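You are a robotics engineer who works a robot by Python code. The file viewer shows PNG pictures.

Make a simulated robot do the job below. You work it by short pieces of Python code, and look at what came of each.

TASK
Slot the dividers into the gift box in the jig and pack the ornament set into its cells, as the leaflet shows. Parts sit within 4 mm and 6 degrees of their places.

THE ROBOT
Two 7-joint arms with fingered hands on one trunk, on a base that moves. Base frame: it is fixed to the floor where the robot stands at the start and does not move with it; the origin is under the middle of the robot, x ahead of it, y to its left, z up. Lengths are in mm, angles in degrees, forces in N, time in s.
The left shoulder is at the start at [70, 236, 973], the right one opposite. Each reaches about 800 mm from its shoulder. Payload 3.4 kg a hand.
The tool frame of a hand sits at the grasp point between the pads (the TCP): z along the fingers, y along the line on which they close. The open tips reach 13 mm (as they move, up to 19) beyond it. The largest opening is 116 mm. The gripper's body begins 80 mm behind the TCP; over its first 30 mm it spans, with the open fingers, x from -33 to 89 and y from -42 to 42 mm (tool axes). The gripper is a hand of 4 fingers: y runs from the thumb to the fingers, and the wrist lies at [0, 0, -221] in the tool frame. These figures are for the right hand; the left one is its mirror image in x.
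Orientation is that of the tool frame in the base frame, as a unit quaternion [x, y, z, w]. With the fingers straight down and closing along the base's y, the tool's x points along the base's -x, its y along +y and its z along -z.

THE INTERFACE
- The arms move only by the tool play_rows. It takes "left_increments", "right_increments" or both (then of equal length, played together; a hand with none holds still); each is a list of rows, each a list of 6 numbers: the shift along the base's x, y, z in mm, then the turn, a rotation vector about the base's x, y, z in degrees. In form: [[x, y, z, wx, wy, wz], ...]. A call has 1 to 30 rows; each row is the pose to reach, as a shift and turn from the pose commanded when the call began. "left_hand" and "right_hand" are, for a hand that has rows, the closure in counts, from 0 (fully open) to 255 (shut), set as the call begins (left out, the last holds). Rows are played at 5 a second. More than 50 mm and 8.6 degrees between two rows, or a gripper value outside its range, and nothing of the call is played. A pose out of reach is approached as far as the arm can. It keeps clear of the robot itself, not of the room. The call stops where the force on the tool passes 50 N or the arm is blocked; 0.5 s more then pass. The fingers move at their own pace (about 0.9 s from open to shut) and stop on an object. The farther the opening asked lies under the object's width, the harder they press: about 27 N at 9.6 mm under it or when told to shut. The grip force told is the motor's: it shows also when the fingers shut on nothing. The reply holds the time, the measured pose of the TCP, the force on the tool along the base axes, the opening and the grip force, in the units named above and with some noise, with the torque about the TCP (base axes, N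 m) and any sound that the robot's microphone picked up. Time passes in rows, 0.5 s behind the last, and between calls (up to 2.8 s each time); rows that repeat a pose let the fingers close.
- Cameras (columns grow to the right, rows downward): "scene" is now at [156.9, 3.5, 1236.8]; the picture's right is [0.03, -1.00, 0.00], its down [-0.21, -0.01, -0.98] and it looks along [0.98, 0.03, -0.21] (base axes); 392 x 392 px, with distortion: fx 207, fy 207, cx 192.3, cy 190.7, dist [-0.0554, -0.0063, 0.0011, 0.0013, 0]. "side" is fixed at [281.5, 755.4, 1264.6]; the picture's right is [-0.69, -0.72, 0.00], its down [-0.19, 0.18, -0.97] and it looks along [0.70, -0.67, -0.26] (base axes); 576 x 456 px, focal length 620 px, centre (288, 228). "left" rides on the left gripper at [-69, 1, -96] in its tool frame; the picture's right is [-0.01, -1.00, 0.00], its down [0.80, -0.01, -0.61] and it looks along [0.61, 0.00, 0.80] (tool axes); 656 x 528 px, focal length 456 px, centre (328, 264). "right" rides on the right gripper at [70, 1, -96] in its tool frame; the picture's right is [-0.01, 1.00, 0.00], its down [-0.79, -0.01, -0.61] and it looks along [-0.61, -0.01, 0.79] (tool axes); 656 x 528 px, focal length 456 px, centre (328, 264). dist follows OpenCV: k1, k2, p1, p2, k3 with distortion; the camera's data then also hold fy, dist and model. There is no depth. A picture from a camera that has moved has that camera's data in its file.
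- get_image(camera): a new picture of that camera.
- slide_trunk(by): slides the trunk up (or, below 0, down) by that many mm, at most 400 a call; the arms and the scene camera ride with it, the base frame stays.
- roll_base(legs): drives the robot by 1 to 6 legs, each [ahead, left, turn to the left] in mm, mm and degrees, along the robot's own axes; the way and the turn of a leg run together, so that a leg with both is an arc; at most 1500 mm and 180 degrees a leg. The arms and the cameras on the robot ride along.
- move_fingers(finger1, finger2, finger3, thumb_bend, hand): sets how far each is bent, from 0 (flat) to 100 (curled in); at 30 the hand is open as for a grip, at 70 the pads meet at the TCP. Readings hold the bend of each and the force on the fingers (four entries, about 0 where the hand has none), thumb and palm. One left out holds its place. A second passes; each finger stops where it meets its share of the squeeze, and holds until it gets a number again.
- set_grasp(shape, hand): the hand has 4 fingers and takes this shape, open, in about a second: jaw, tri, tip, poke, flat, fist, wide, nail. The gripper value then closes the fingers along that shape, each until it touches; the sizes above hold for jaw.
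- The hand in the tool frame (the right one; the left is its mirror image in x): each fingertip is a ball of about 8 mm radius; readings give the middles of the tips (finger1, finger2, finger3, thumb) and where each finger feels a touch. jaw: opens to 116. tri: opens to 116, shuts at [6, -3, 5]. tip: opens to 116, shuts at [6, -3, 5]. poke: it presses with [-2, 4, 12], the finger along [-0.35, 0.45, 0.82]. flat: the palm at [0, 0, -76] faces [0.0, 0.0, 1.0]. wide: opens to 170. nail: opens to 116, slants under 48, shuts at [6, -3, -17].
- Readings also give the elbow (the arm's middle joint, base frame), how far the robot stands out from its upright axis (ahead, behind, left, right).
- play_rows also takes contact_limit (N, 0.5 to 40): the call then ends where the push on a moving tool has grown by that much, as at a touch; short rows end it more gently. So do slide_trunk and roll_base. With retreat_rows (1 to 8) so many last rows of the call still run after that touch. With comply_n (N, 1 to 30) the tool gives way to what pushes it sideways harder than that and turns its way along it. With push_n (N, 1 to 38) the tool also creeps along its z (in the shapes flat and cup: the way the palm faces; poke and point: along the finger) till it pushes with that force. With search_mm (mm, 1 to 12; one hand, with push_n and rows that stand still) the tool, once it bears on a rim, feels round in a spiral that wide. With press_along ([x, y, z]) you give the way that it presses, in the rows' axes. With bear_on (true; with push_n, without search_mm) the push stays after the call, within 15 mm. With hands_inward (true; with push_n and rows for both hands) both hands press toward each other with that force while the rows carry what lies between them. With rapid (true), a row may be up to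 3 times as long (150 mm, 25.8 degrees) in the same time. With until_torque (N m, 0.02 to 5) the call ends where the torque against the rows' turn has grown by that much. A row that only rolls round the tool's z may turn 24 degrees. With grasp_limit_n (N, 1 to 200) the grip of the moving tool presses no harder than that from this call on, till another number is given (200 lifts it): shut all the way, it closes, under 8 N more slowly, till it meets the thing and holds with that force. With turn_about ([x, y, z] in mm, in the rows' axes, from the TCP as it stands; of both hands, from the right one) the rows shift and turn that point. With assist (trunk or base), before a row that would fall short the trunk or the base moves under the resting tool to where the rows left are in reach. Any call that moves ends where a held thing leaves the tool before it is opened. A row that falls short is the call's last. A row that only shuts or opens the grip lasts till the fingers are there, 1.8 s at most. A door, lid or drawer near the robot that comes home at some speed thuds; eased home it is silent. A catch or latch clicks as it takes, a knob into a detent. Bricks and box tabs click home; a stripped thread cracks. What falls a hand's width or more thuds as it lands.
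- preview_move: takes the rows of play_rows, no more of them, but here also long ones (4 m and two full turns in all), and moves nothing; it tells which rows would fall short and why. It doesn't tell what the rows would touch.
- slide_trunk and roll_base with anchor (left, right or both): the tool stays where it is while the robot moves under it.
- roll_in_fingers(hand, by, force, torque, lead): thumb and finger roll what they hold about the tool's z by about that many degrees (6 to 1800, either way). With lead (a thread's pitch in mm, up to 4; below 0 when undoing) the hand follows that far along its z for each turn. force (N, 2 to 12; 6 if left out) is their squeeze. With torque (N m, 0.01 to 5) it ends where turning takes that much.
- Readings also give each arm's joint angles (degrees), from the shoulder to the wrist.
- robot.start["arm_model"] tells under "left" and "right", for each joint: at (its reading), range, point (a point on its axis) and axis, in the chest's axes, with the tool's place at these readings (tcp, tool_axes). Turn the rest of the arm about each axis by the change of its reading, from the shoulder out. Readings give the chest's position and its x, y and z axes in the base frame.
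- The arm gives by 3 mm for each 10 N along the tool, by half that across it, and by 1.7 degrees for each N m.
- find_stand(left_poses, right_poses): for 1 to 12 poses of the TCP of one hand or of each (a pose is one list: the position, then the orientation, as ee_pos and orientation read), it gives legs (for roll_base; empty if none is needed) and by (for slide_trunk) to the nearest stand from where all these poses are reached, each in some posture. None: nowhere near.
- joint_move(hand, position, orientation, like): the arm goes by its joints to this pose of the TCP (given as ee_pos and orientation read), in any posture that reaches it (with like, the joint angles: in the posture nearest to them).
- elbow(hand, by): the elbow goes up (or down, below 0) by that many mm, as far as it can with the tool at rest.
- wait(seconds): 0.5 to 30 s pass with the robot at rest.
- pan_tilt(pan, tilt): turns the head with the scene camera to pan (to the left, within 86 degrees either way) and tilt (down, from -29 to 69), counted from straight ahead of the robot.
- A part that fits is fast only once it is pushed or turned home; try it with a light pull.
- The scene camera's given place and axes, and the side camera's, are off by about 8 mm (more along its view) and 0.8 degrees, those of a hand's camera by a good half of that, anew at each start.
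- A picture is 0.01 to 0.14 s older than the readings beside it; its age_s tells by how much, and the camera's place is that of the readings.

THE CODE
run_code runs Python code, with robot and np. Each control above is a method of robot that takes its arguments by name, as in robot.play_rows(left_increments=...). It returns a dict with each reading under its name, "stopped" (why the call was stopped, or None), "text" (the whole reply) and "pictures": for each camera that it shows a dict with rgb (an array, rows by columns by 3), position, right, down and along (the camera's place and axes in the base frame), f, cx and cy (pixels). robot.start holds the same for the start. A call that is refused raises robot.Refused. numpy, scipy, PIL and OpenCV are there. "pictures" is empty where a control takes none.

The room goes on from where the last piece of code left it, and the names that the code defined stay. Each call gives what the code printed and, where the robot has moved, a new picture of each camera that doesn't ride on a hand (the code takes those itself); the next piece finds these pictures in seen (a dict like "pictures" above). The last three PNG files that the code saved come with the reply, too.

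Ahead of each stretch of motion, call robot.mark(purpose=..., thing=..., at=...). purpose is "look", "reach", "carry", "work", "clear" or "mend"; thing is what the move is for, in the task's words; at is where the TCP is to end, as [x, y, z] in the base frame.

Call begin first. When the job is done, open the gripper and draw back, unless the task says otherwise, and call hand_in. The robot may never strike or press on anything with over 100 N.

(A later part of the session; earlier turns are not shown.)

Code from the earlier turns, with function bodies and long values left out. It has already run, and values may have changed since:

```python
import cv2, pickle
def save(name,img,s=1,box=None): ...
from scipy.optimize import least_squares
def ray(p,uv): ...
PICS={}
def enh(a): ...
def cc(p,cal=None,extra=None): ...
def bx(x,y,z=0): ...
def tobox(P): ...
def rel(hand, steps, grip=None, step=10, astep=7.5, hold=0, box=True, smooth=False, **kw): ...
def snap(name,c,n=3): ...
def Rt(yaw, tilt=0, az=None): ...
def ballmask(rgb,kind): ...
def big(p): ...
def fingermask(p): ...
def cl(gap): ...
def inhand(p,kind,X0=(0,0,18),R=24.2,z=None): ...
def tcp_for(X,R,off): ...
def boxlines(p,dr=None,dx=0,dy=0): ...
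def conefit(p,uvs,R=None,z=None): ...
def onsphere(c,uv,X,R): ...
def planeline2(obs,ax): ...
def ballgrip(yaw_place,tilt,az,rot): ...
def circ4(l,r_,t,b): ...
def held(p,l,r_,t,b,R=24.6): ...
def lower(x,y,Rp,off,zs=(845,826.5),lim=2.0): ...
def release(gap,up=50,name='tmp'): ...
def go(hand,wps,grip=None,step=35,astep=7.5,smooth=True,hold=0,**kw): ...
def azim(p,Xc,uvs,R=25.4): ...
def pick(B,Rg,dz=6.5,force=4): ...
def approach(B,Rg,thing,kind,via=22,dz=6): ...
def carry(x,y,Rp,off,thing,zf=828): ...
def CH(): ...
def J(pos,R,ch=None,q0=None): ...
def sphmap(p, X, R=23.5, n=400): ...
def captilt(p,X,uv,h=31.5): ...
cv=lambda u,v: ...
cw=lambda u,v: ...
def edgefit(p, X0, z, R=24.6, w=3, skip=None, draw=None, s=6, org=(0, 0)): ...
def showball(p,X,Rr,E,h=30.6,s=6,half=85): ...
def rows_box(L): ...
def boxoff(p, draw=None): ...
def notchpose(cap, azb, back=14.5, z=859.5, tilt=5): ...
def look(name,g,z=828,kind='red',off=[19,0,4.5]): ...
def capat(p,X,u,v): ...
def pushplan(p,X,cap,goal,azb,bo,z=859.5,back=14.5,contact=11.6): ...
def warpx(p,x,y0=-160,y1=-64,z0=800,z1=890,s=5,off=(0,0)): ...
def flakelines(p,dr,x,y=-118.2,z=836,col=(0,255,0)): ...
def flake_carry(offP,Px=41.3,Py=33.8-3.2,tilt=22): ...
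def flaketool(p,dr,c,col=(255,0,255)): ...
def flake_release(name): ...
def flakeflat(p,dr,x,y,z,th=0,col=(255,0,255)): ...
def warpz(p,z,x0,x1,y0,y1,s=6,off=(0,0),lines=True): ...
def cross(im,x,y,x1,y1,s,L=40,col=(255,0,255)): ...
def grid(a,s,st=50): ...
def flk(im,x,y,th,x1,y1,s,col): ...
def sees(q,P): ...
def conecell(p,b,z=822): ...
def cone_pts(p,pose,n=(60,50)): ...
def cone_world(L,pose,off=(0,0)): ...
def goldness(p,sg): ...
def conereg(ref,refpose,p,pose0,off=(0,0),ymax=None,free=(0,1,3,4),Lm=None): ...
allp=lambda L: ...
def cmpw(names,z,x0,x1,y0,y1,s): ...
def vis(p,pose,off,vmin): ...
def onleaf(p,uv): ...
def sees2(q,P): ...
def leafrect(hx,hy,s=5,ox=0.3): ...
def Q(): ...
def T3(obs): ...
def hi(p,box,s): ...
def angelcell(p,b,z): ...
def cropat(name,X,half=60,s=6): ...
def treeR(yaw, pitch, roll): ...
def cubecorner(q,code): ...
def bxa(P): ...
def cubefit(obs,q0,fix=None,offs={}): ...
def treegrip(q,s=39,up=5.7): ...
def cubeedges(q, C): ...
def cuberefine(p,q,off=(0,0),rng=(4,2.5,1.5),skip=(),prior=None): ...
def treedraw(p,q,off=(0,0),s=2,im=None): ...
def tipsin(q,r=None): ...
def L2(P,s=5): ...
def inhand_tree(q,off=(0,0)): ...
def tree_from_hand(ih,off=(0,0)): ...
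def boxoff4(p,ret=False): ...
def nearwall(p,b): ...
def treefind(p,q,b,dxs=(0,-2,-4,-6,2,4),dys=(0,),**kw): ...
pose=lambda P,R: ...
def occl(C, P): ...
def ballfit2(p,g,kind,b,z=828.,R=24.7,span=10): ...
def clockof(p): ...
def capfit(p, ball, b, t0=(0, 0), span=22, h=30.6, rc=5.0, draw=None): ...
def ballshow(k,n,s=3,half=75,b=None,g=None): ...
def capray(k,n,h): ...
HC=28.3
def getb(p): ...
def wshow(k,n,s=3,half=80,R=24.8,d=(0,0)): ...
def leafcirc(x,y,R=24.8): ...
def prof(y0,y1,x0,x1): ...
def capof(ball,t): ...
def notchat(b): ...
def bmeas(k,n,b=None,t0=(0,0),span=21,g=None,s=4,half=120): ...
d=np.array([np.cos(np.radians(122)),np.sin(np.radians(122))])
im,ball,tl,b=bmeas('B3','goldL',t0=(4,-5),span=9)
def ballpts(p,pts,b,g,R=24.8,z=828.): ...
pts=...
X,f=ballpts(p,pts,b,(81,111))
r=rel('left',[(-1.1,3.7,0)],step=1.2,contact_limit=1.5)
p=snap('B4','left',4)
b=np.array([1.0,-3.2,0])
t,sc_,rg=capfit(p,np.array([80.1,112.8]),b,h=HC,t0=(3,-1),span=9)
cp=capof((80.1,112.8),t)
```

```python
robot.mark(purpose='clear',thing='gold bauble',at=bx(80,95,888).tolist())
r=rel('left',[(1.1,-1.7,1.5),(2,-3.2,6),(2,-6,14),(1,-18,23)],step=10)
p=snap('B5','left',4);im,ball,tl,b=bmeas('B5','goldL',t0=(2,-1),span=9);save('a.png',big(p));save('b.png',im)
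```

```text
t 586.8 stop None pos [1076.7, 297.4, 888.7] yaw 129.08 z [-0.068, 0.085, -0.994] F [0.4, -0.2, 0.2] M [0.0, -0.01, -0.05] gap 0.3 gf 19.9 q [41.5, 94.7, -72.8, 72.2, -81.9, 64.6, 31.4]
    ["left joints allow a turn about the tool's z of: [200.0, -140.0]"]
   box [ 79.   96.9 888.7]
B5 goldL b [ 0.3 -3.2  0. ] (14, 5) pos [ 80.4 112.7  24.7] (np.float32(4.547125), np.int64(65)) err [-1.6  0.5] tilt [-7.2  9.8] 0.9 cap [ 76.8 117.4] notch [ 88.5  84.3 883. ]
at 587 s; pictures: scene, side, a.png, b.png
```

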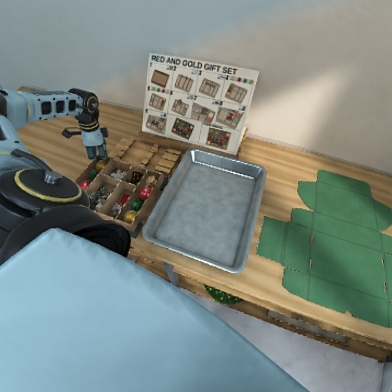

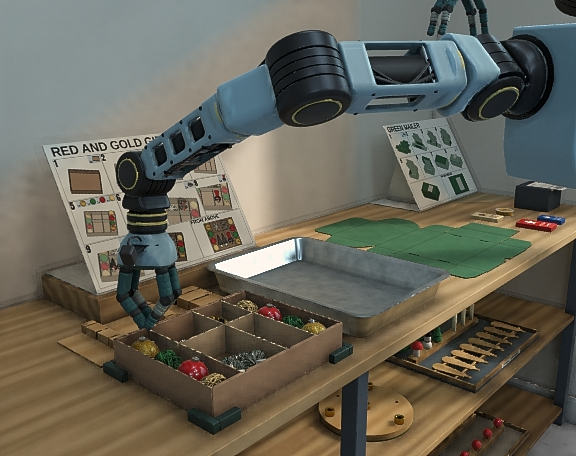

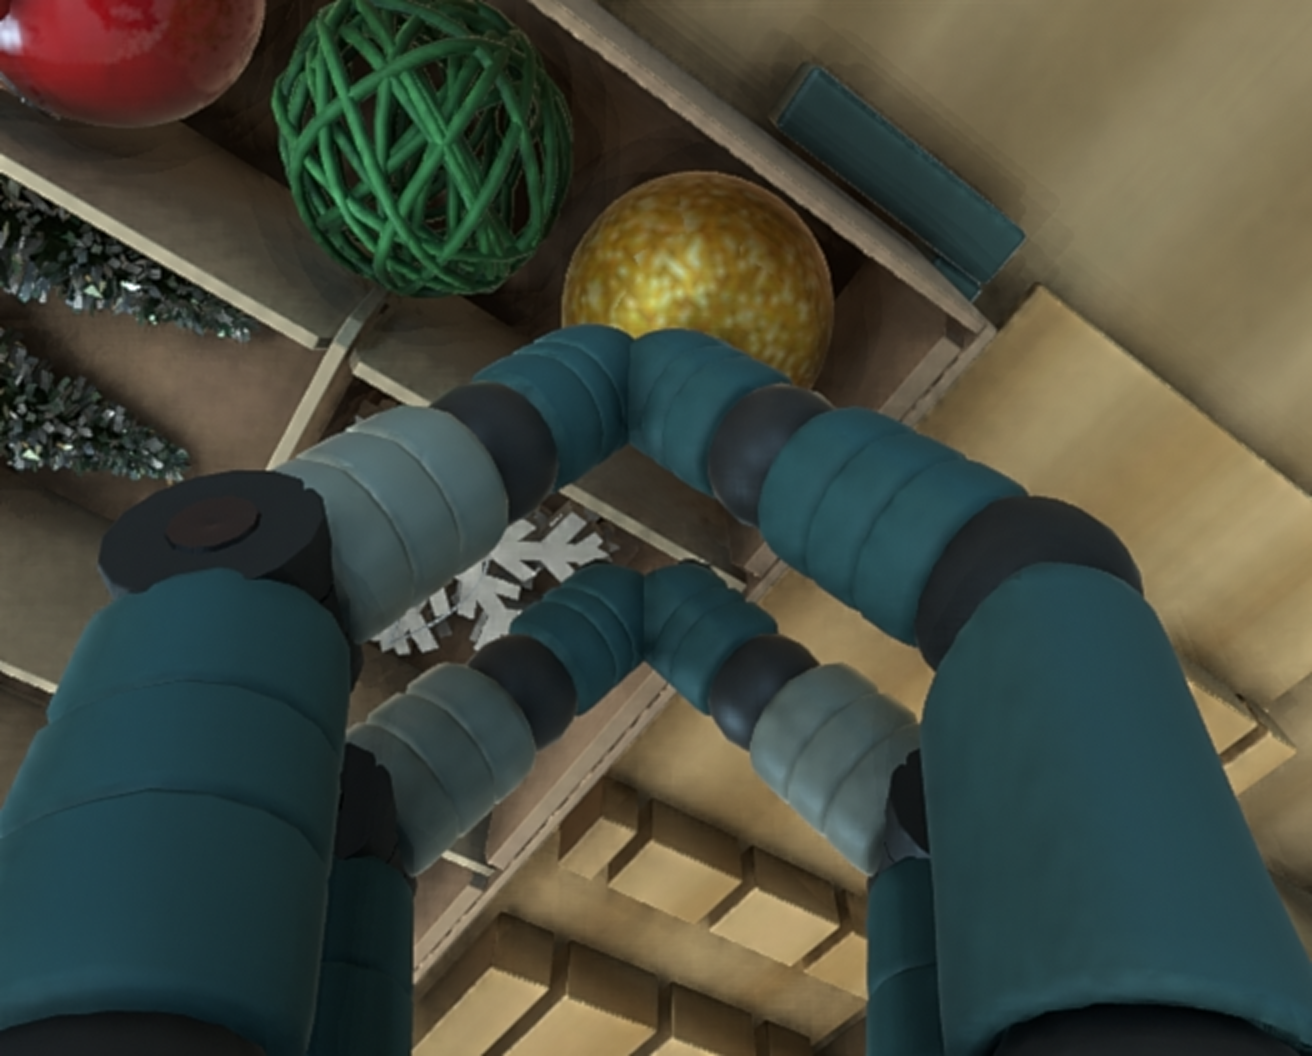

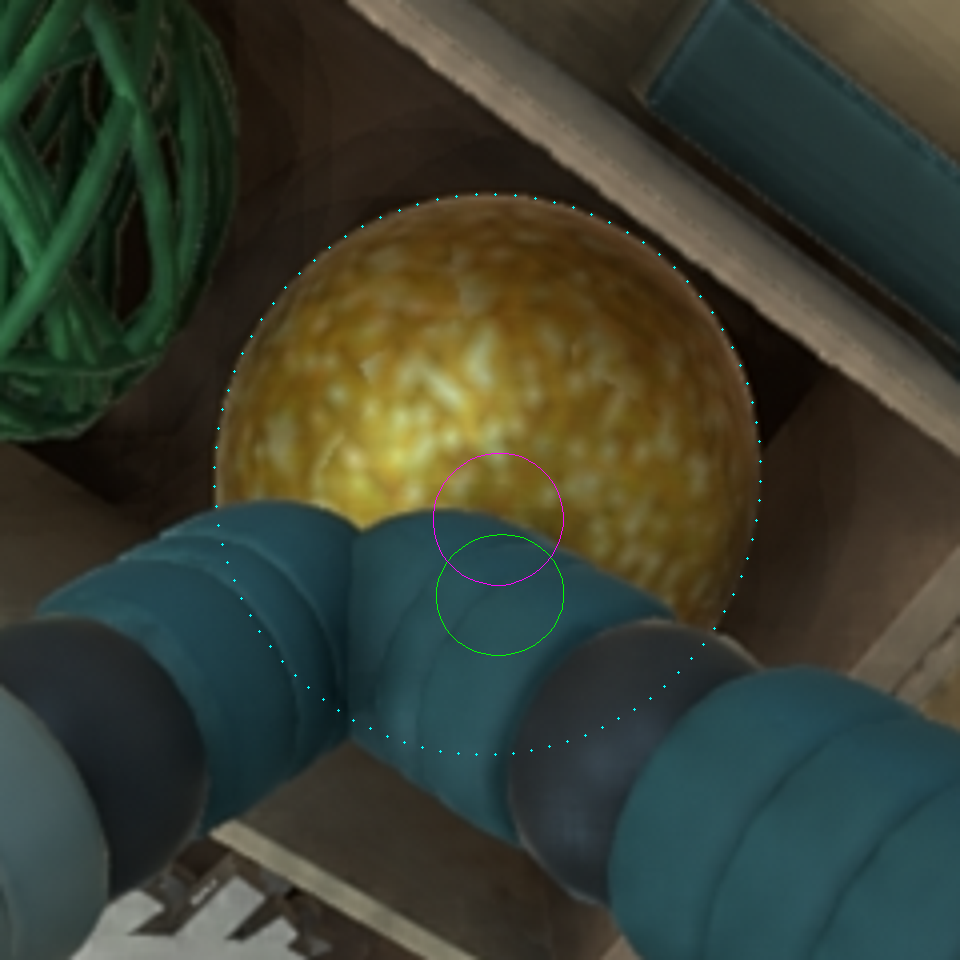

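```python
cap=capof((27.1,-113.2),np.array([-1.1,-7.5]))+[0.6,-2.7]
P,Rn,d=notchpose(cap,84,back=13.0,z=868,tilt=5);print(tobox(P),J(P,Rn))
robot.mark(purpose='mend',thing='red bauble',at=(P-[0,0,9.5]).tolist())
r=go('left',[(bx(35,-85,892),Rt(93,5,-90),35),(P+[0,0,8],Rn,20),(P,Rn,8)])
p=snap('B6','left',4);im,ball,tl,b=bmeas('B6','redR',t0=(-1,-7),span=9);save('a.png',big(p));save('b.png',im)
```

```text
[  27.7 -114.1  874.1] (array([  41.,   96.,  -73.,  116., -105.,   63.,   40.]), np.float64(0.0))
t 589.0 stop None pos [1044.4, 83.0, 875.5] yaw 89.10 z [-0.004, 0.086, -0.996] F [-0.1, 0.4, -0.2] M [0.0, 0.0, -0.02] gap 0.3 gf 20.2 q [36.9, 96.8, -68.9, 116.4, -104.4, 62.4, 39.9]
    ["left joints allow a turn about the tool's z of: [210.0, -130.0]"]
B6 redR b [-0.3 -2.8 -0.1] (24, 4) pos [  27.3 -113.6   24.8] (np.float32(3.6337638), np.int64(77)) err [-0.3 -2.4] tilt [ 0.2 -9.2] 7.8 cap [  27.4 -118.1] notch [  26.1 -130.   870.6]
at 589 s; pictures: scene, side, a.png, b.png
```

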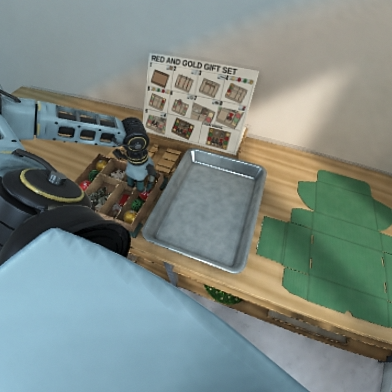

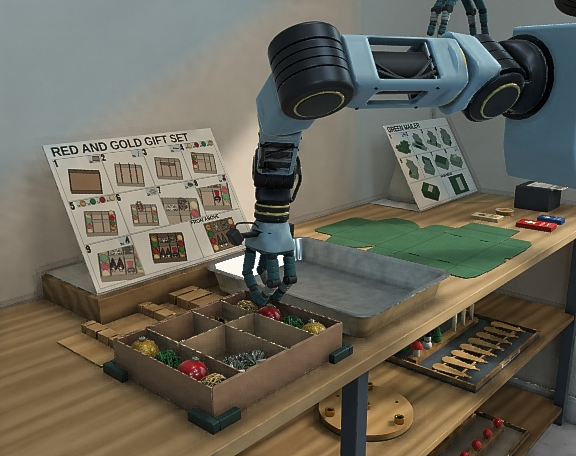

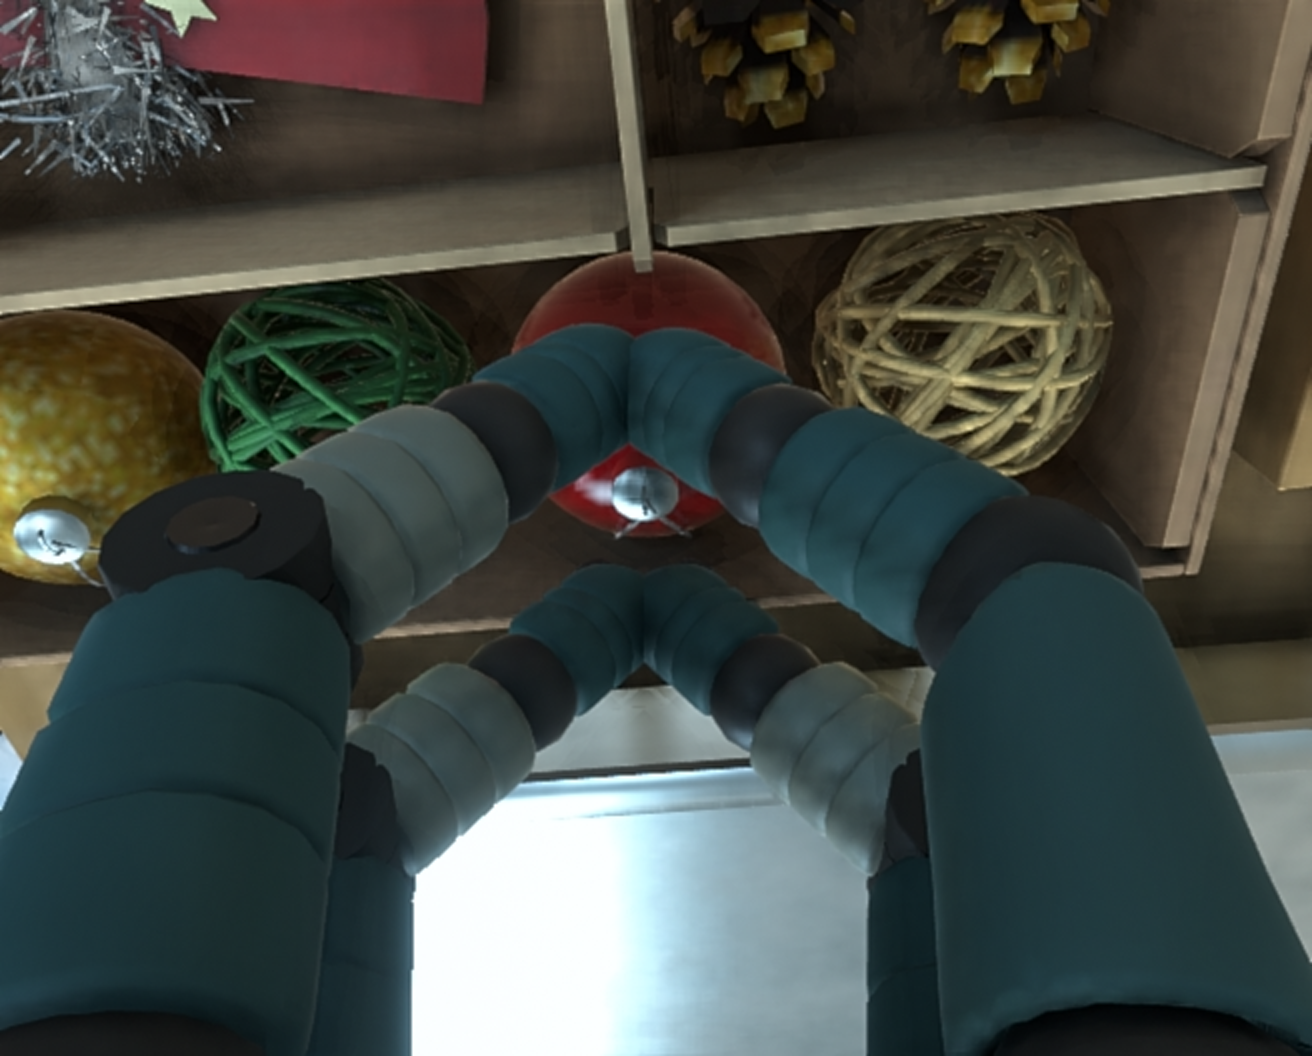

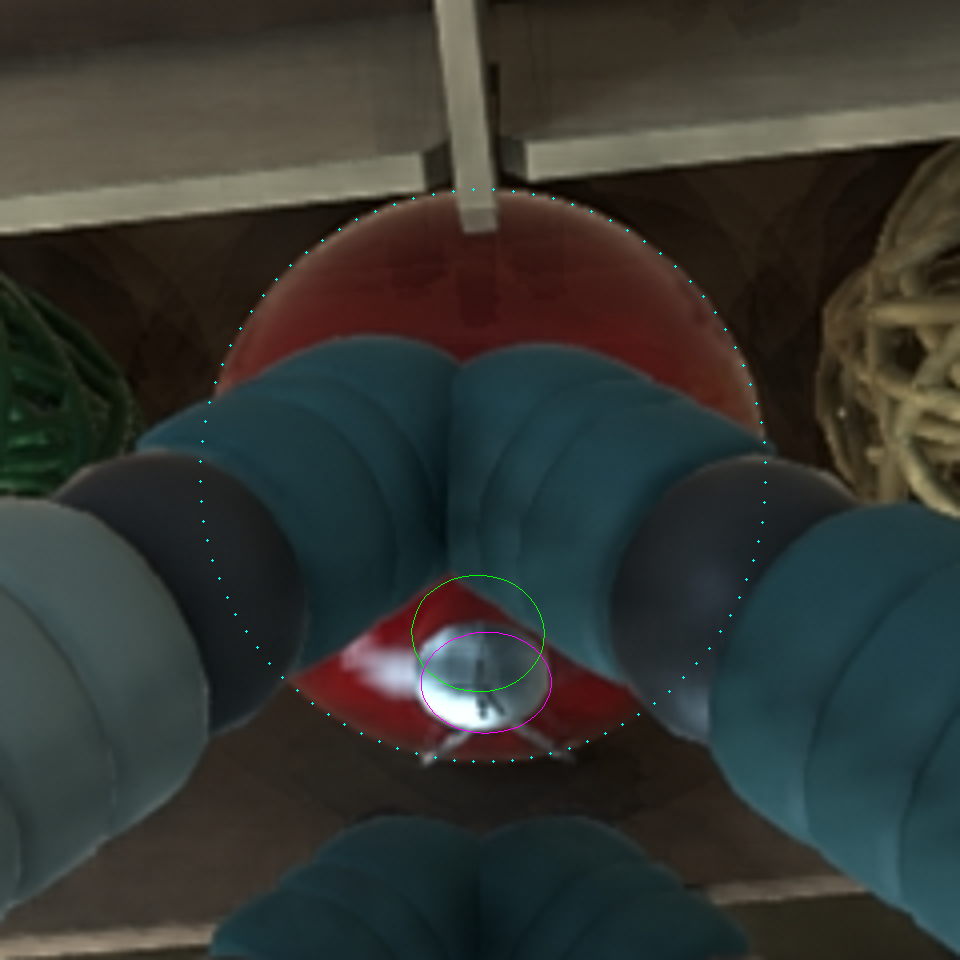

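```python
r=rel('left',[(0.3,0,-10.0)],step=3,contact_limit=1.8)
p=snap('B7','left',3);im,ball,tl,b=bmeas('B7','redR',t0=(0,-7),span=6);save('c.png',im)
n_=notchat(b)
if r['stopped'] is None and abs(n_[2]-860.3)<1.6 and abs(n_[0]-26.2)<2:
    r=rel('left',[(26.3-n_[0],-124.3-n_[1],float(np.clip(860.3-n_[2],-1,1)))],step=1.3,contact_limit=1.8)
    p=snap('B8','left',3);im,ball,tl,b=bmeas('B8','redR',t0=(0,-3),span=6);save('b.png',im)
```

```text
t 590.3 stop None pos [1045.7, 84.3, 865.1] yaw 89.10 z [-0.002, 0.085, -0.996] F [0.3, -0.1, -0.9] M [0.0, -0.02, -0.03] gap 0.3 gf 19.8 q [36.2, 95.5, -69.5, 115.1, -105.3, 61.3, 40.1]
    ["left joints allow a turn about the tool's z of: [210.0, -130.0]"]
   box [  29.4 -112.7  865.1]
B7 redR b [-0.3 -2.4 -0. ] (23, 4) pos [  27.8 -113.6   24.7] (np.float32(3.5251982), np.int64(51)) err [ 0.2 -2.4] tilt [-0.5 -7.2] 7.8 cap [  27.6 -117.1] notch [  26.8 -129.5  860.3]
t 591.7 stop None pos [1045.4, 90.3, 865.1] yaw 89.10 z [-0.002, 0.082, -0.997] F [0.4, 0.1, 1.1] M [0.0, 0.03, 0.02] gap 0.3 gf 20.0 q [36.0, 96.2, -69.7, 114.6, -104.7, 60.6, 39.0]
    ["left joints allow a turn about the tool's z of: [210.0, -130.0]"]
   box [  29.6 -106.7  865.1]
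B8 redR b [ 0.4 -2.6 -0. ] (20, 5) pos [  28.4 -111.1   24.4] (np.float32(2.8216145), np.int64(33)) err [0.8 0.1] tilt [-2.8  0. ] 9.4 cap [  27.1 -111.1] notch [  26.8 -123.8  860.7]
at 592 s; pictures: scene, side, c.png, b.png
```

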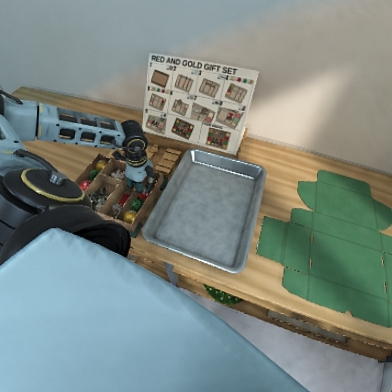

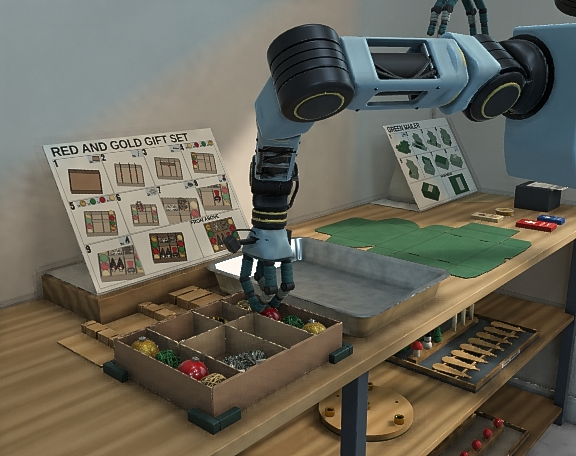

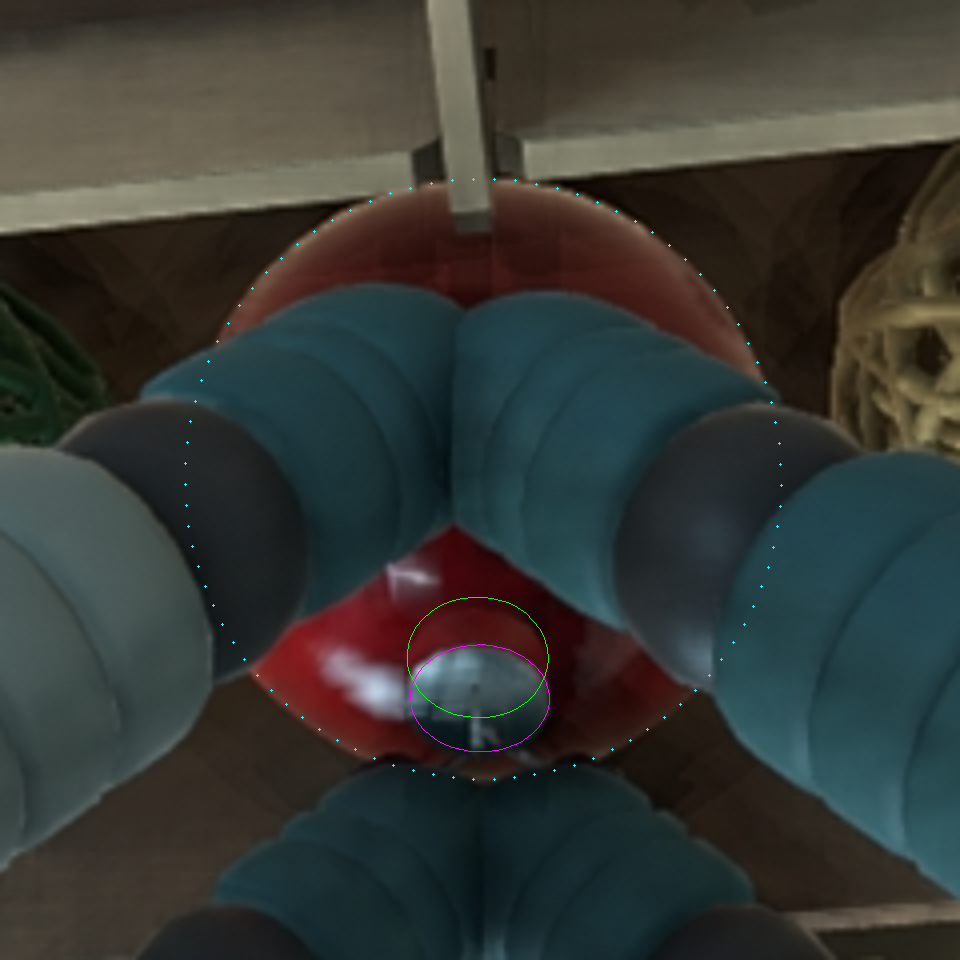

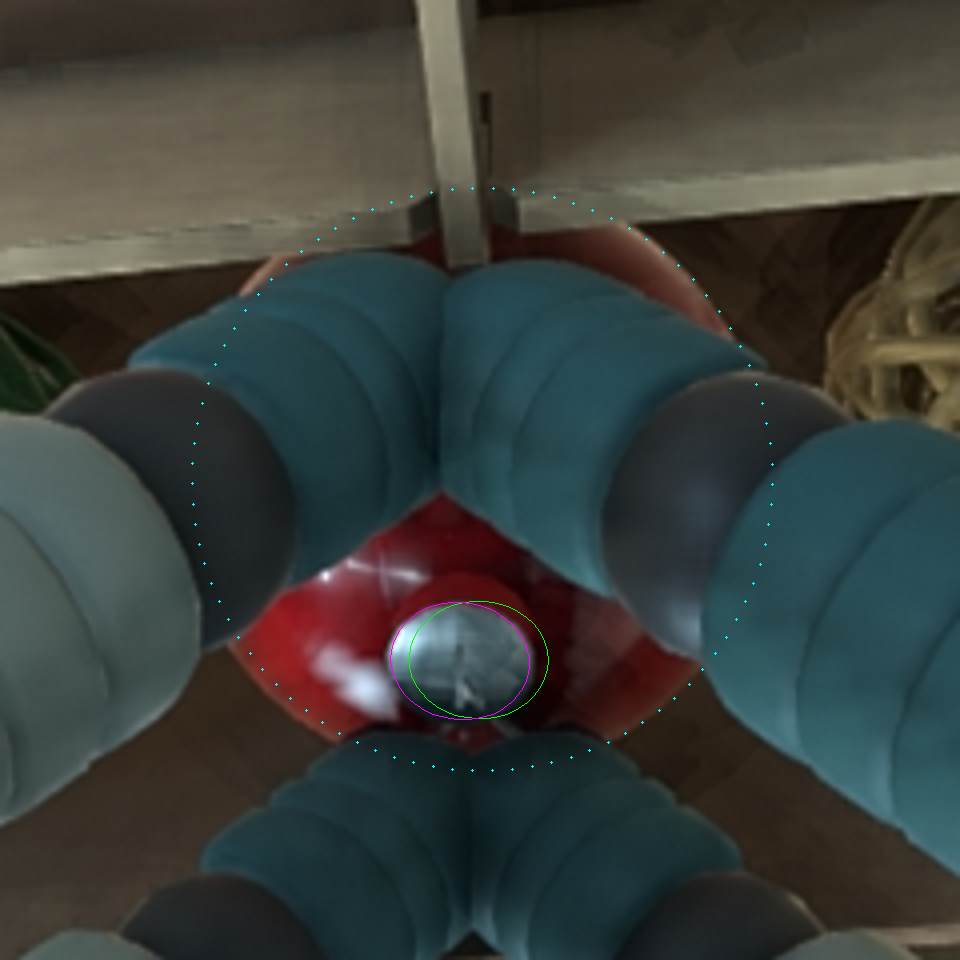

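```python
robot.mark(purpose='clear',thing='red bauble',at=bx(28,-110,880).tolist())
r=rel('left',[(-0.2,-2,1.5),(-0.4,-3.5,6),(-1,-4,13)],step=8)
p=snap('B9','left',3);im,ball,tl,b=bmeas('B9','redR',t0=(0,-1),span=6);save('c.png',im)
cap=capof((-76.9,-113.3),np.array([18,-6.]))+[1.2,-2.7]
P,Rn,d=notchpose(cap,162,back=14.5,z=867,tilt=12);print(tobox(P),J(P,Rn))
robot.mark(purpose='mend',thing='gold bauble',at=(P-[0,0,9]).tolist())
r=go('left',[(bx(-25,-112,887),Rt(130,8,-50),25),(P+[0,0,8],Rn,20),(P,Rn,8)])
p=snap('B10','left',4);im,ball,tl,b=bmeas('B10','goldR',t0=(17,-6),span=7);save('a.png',big(p));save('b.png',im)
```

```text
t 592.6 stop None pos [1044.7, 85.7, 878.6] yaw 89.10 z [-0.001, 0.086, -0.996] F [-0.2, -0.7, 0.0] M [0.02, -0.02, 0.01] gap 0.3 gf 19.5 q [36.8, 97.4, -68.4, 116.5, -103.7, 62.4, 39.3]
    ["left joints allow a turn about the tool's z of: [210.0, -130.0]"]
   box [  28.5 -111.2  878.6]
B9 redR b [-0.2 -2.3 -0.1] (24, 4) pos [  27.5 -110.4   24.8] (np.float32(3.566481), np.int64(65)) err [-0.1  0.8] tilt [-8.  -5.2] 7.5 cap [  23.6 -113. ] notch [  26.5 -127.8  874.3]
[ -69.9 -118.   875.4] (array([ 35., 104., -74., 126., -98.,  63., 118.]), np.float64(0.0))
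t 595.6 stop None pos [947.7, 69.4, 875.0] yaw 166.86 z [-0.204, 0.052, -0.978] F [0.0, 0.0, -0.2] M [0.01, -0.01, 0.02] gap 0.3 gf 20.4 q [37.1, 104.0, -76.0, 127.1, -98.5, 63.7, 118.2]
    ["left joints allow a turn about the tool's z of: [290.0, -50.0]"]
B10 goldR b [ 1.  -2.2 -0. ] (5, 1) pos [ -76.4 -114.    24.7] (np.float32(4.5868683), np.int64(75)) err [ 4.8 -2.8] tilt [18.5 -6. ] 5.2 cap [ -67.4 -116.9] notch [ -54.5 -122.8  868.2]
at 596 s; pictures: scene, side, c.png, a.png, b.png
```

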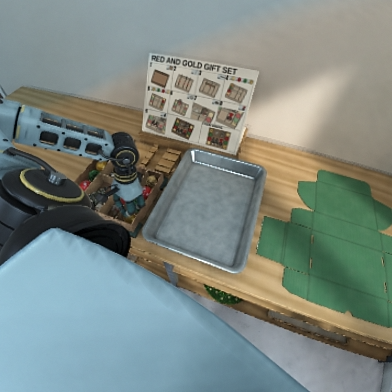

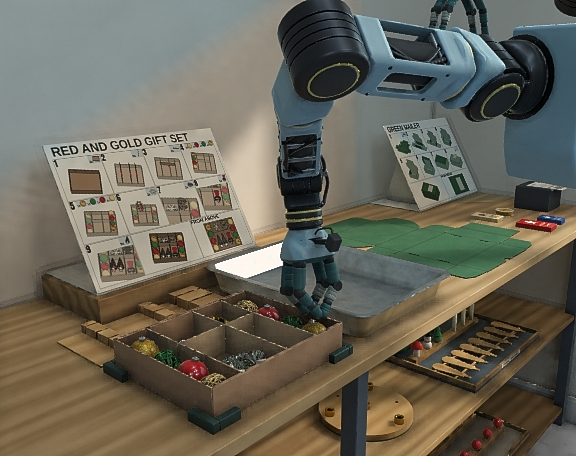

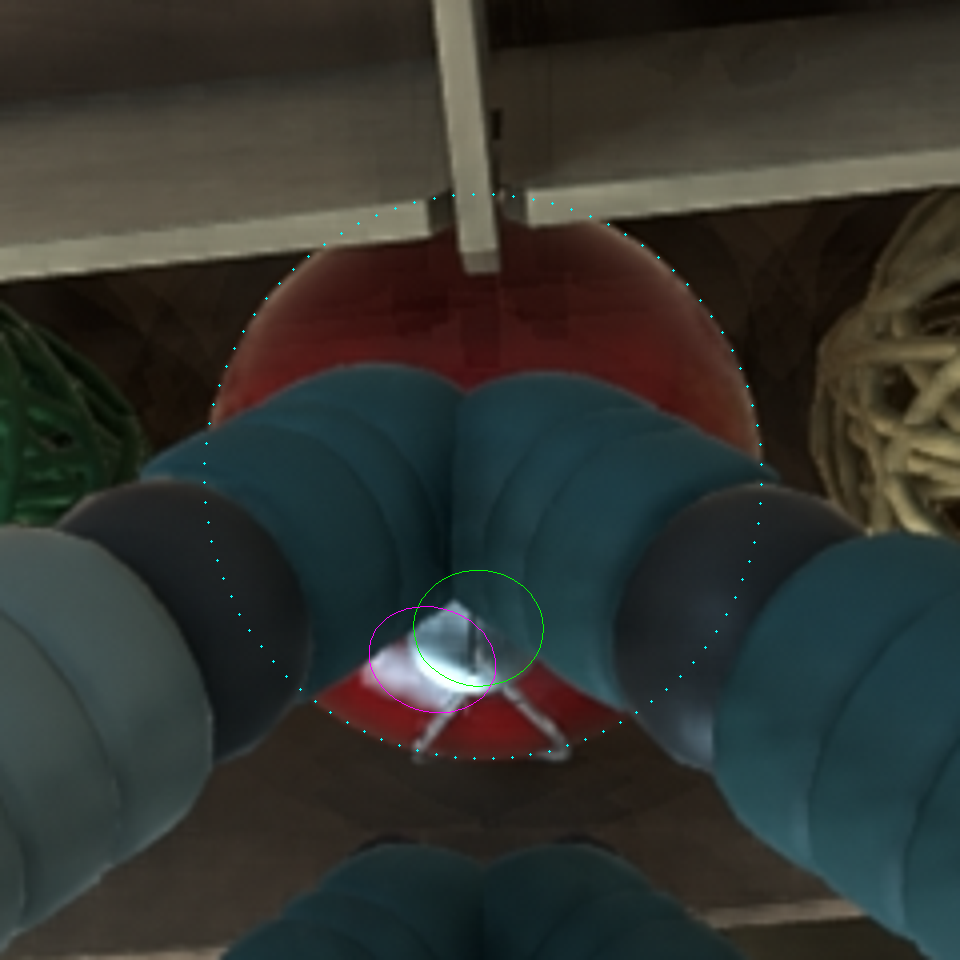

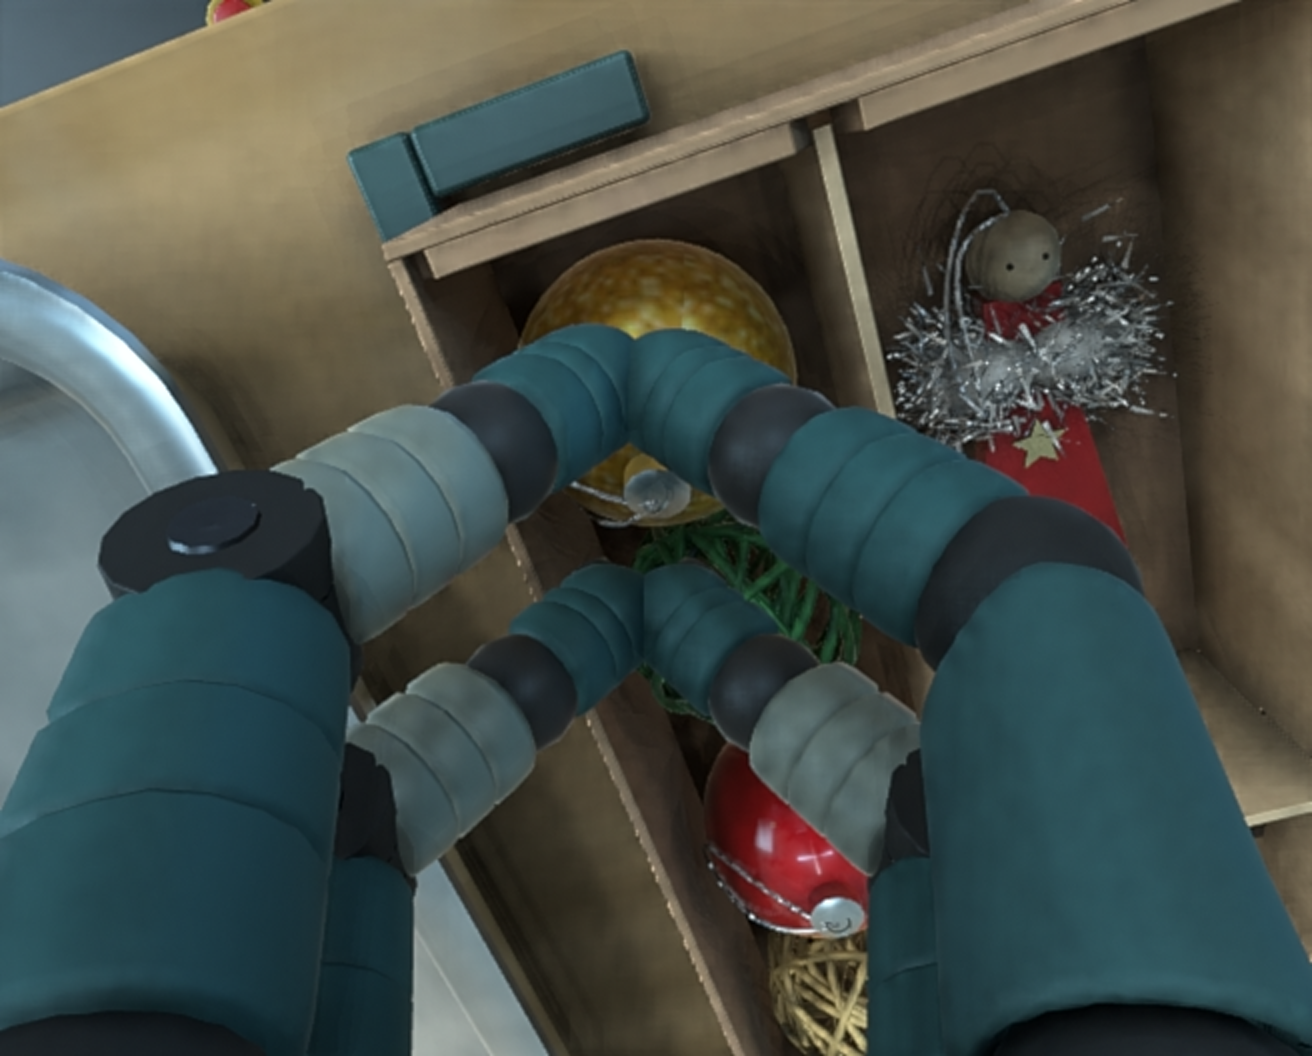

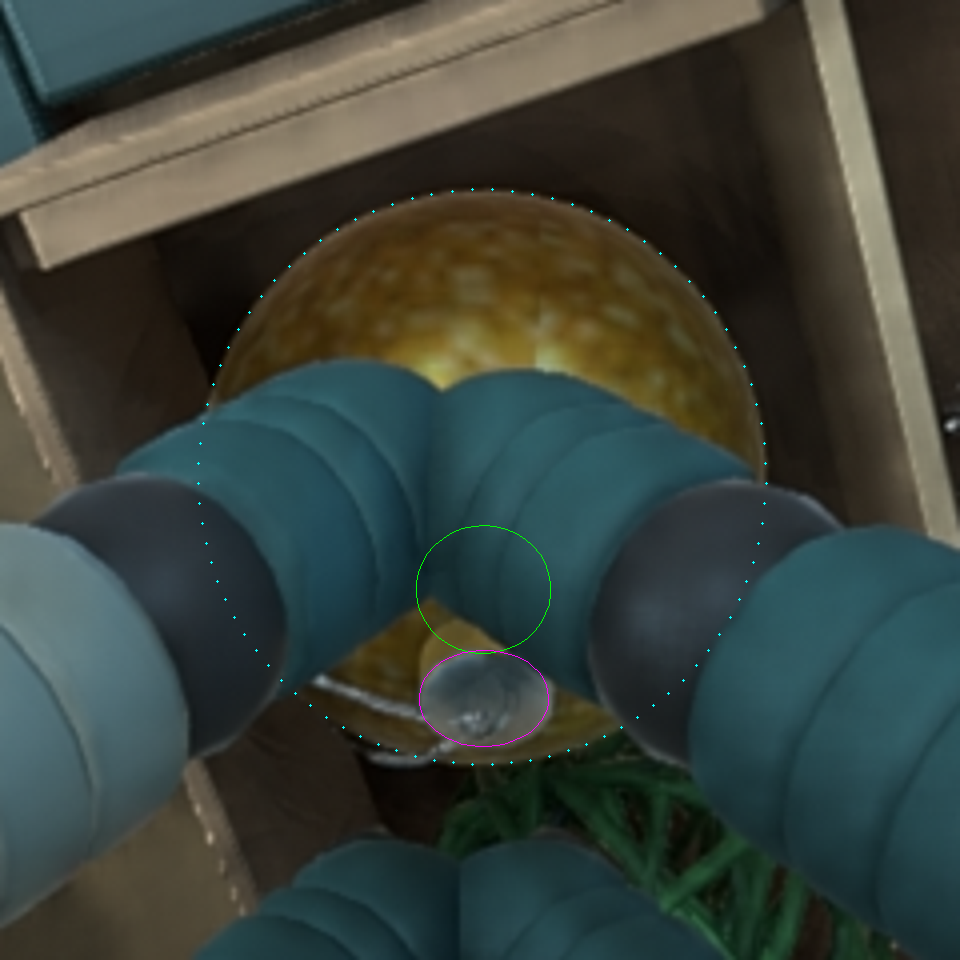

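```python
r=rel('left',[(0.4,1.4,-3),(0.4,1.4,-8.7)],step=3,contact_limit=1.8)
bl=np.array([1.0,-2.2,0])
p=snap('B11','left',3);print(boxoff(p));im,ball,tl,b=bmeas('B11','goldR',b=bl,t0=(17,-6),span=6);save('c.png',im)
n_=notchat(bl);cp=capof(ball,tl);d=np.array([-0.951,0.309]);lat=np.cross(d,n_[:2]-cp);print('back',(cp-n_[:2])@d,'lat',lat)
if r['stopped'] is None and abs(n_[2]-859.3)<1.4 and abs(lat)<2:
    e=np.array([-67.4,-116.9])-d*2.0-n_[:2]
    r=rel('left',[(*e,float(np.clip(860.0-n_[2],-1,1.5)))],step=1.5,contact_limit=1.8)
    p=snap('B12','left',3);print(boxoff(p));im,ball,tl,b=bmeas('B12','goldR',b=bl,t0=(7,-2),span=8);save('b.png',im);save('a.png',big(p))
```

```text
t 596.9 stop None pos [948.7, 70.8, 866.0] yaw 166.74 z [-0.204, 0.052, -0.978] F [0.5, -1.5, 0.7] M [-0.02, -0.04, 0.0] gap 0.3 gf 19.6 q [36.5, 102.6, -76.5, 125.6, -99.4, 62.9, 118.2]
    ["left joints allow a turn about the tool's z of: [290.0, -50.0]"]
   box [ -68.4 -117.6  866. ]
(array([ 2.6, -1.6,  0. ]), 5, 1)
B11 goldR b [ 1.  -2.2  0. ] (5, 1) pos [ -75.7 -113.4   24.8] (np.float32(3.8148103), np.int64(91)) err [ 5.5 -2.2] tilt [18.  -4.5] 4.7 cap [ -67.  -115.7] notch [ -52.3 -121.5  859.3]
back 15.75333529895694 lat 0.9623647551407908
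t 599.2 stop None pos [934.4, 73.9, 867.1] yaw 166.74 z [-0.204, 0.052, -0.978] F [-0.8, -0.3, 0.0] M [-0.01, -0.01, 0.01] gap 0.3 gf 20.2 q [35.6, 105.0, -77.6, 127.8, -100.2, 60.9, 118.6]
    ["left joints allow a turn about the tool's z of: [290.0, -50.0]"]
   box [ -82.4 -113.3  867.1]
None
B12 goldR b [ 1.  -2.2  0. ] None pos [ -81.  -112.6   24.5] (np.float32(2.7916985), np.int64(26)) err [ 0.2 -1.4] tilt [ 6.8 -5.5] 8.6 cap [ -77.7 -115.3] notch [ -66.6 -118.4  860.6]
at 599 s; pictures: scene, side, c.png, b.png, a.png
```

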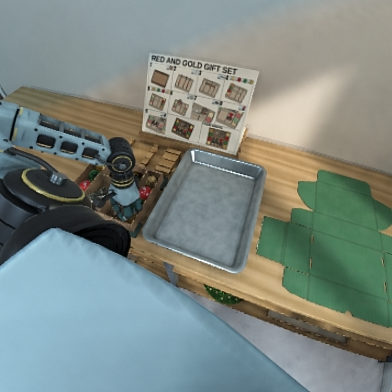

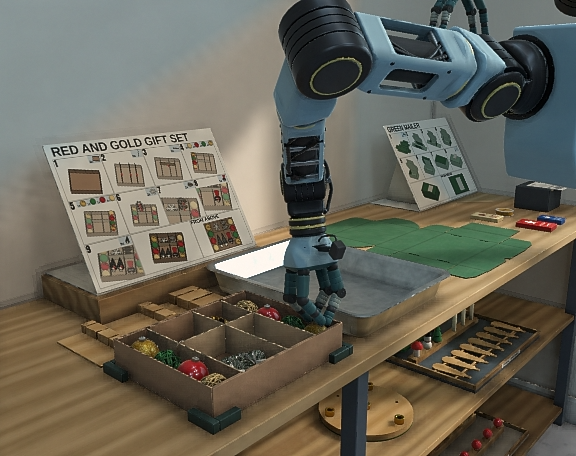

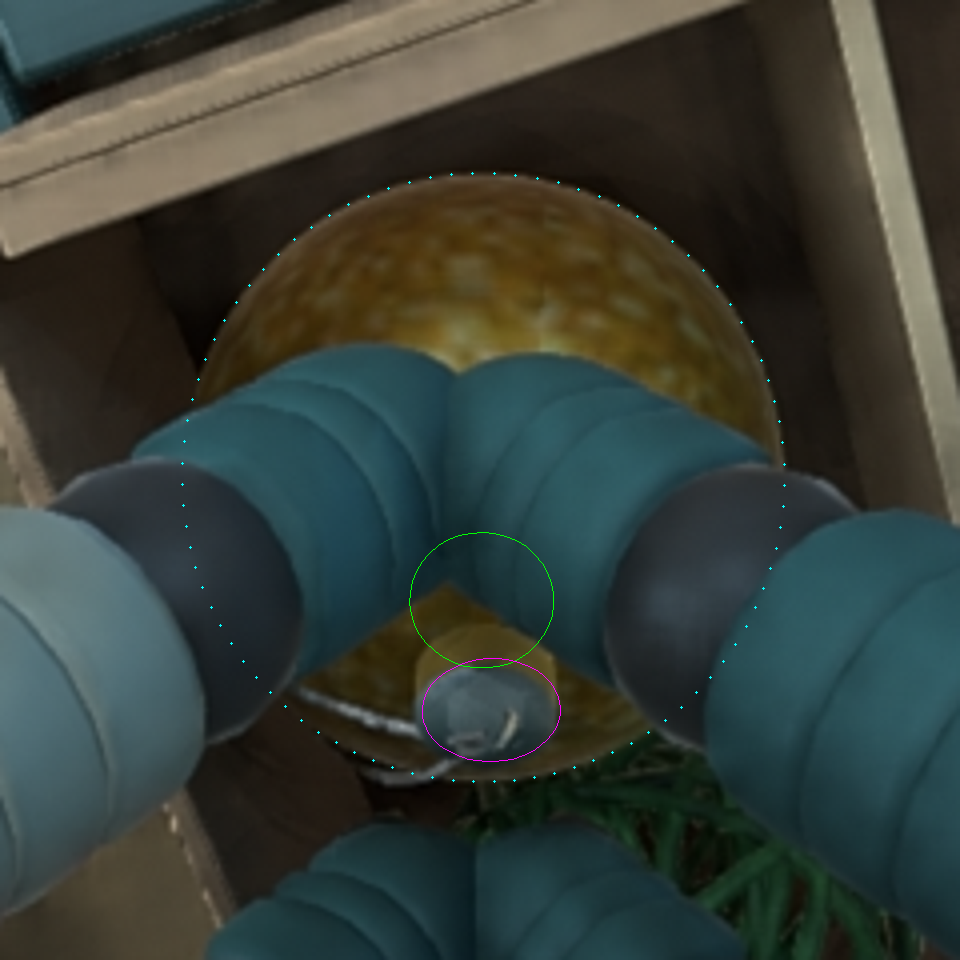

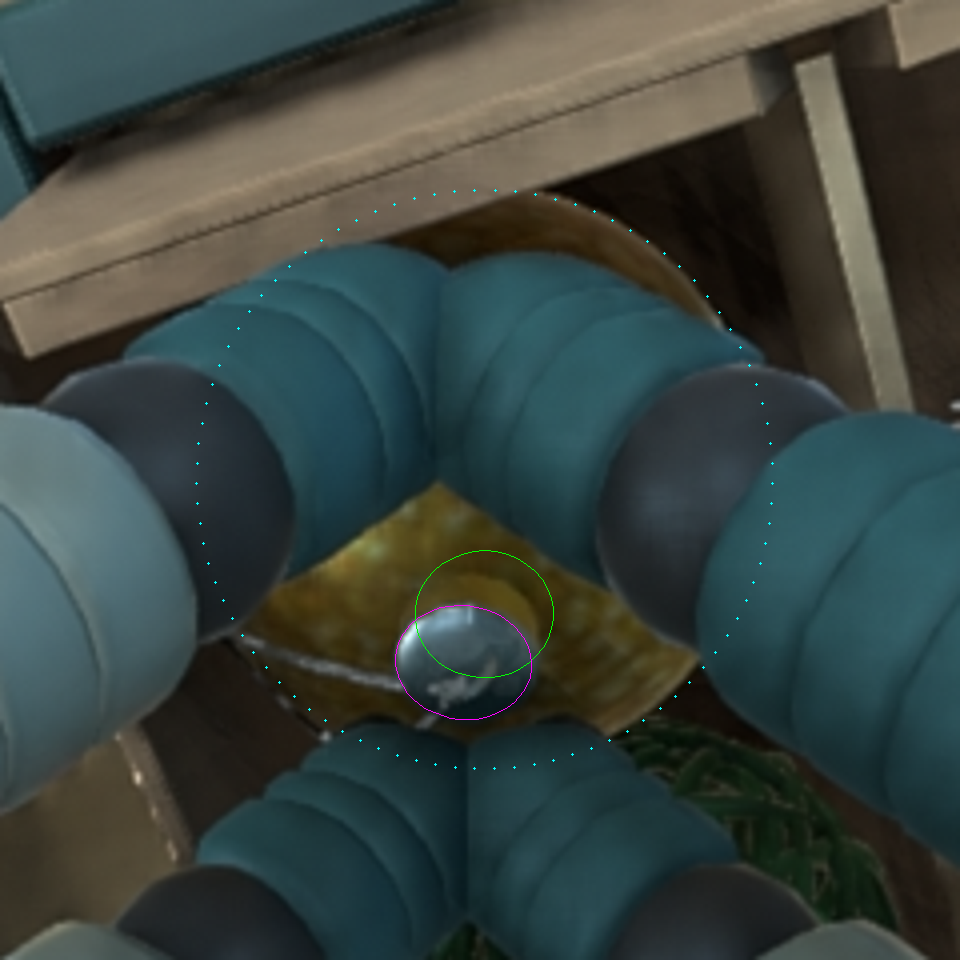

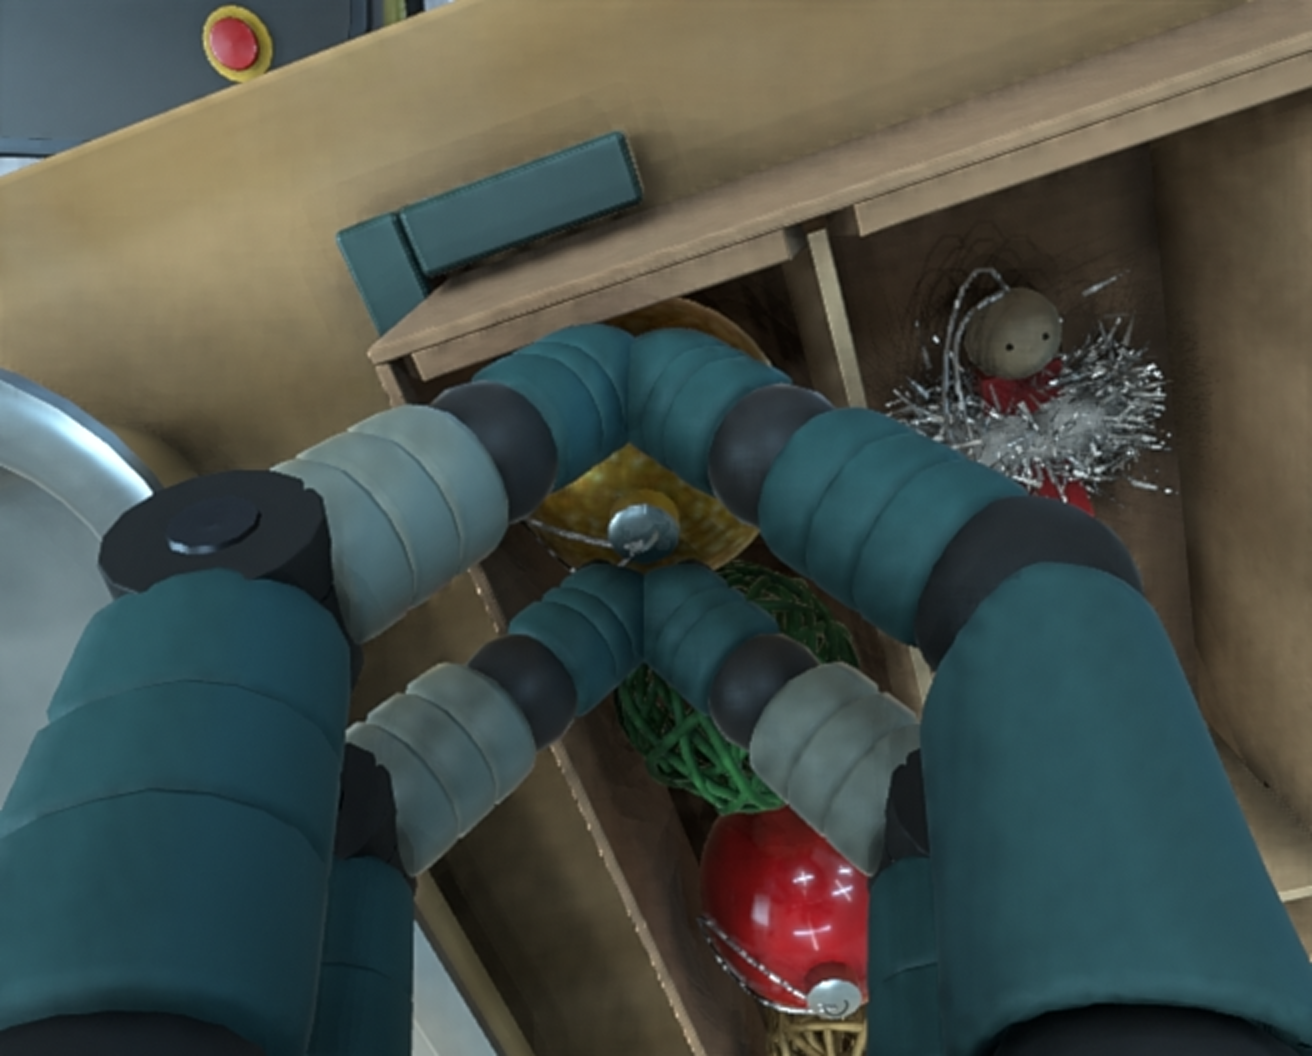

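```python
def rimview(p,b,s=9):
    im=enh(warpz(p,855,-122,-55,-148,-62,s=s,off=b[:2]))
    for y in(-140.5,):cv2.line(im,(int((-62-y)*s),0),(int((-62-y)*s),2000),(0,255,255),1)
    cv2.line(im,(0,int((-55+108)*s)),(2000,int((-55+108)*s)),(0,255,255),1)
    im2=enh(warpz(p,852.7,-122,-55,-95,-62,s=s,off=b[:2]))
    for y in(-80-1.3,-80+1.3):cv2.line(im2,(int((-62-y)*s),0),(int((-62-y)*s),2000),(0,255,255),1)
    return np.hstack([im,im2])
save('a.png',np.vstack([rimview(PICS['B11'],bl),rimview(PICS['B12'],bl)]))
save('b.png',rimview(PICS['T14'],getb(PICS['T14'])))
```

```text
at 599 s; pictures: a.png, b.png
```

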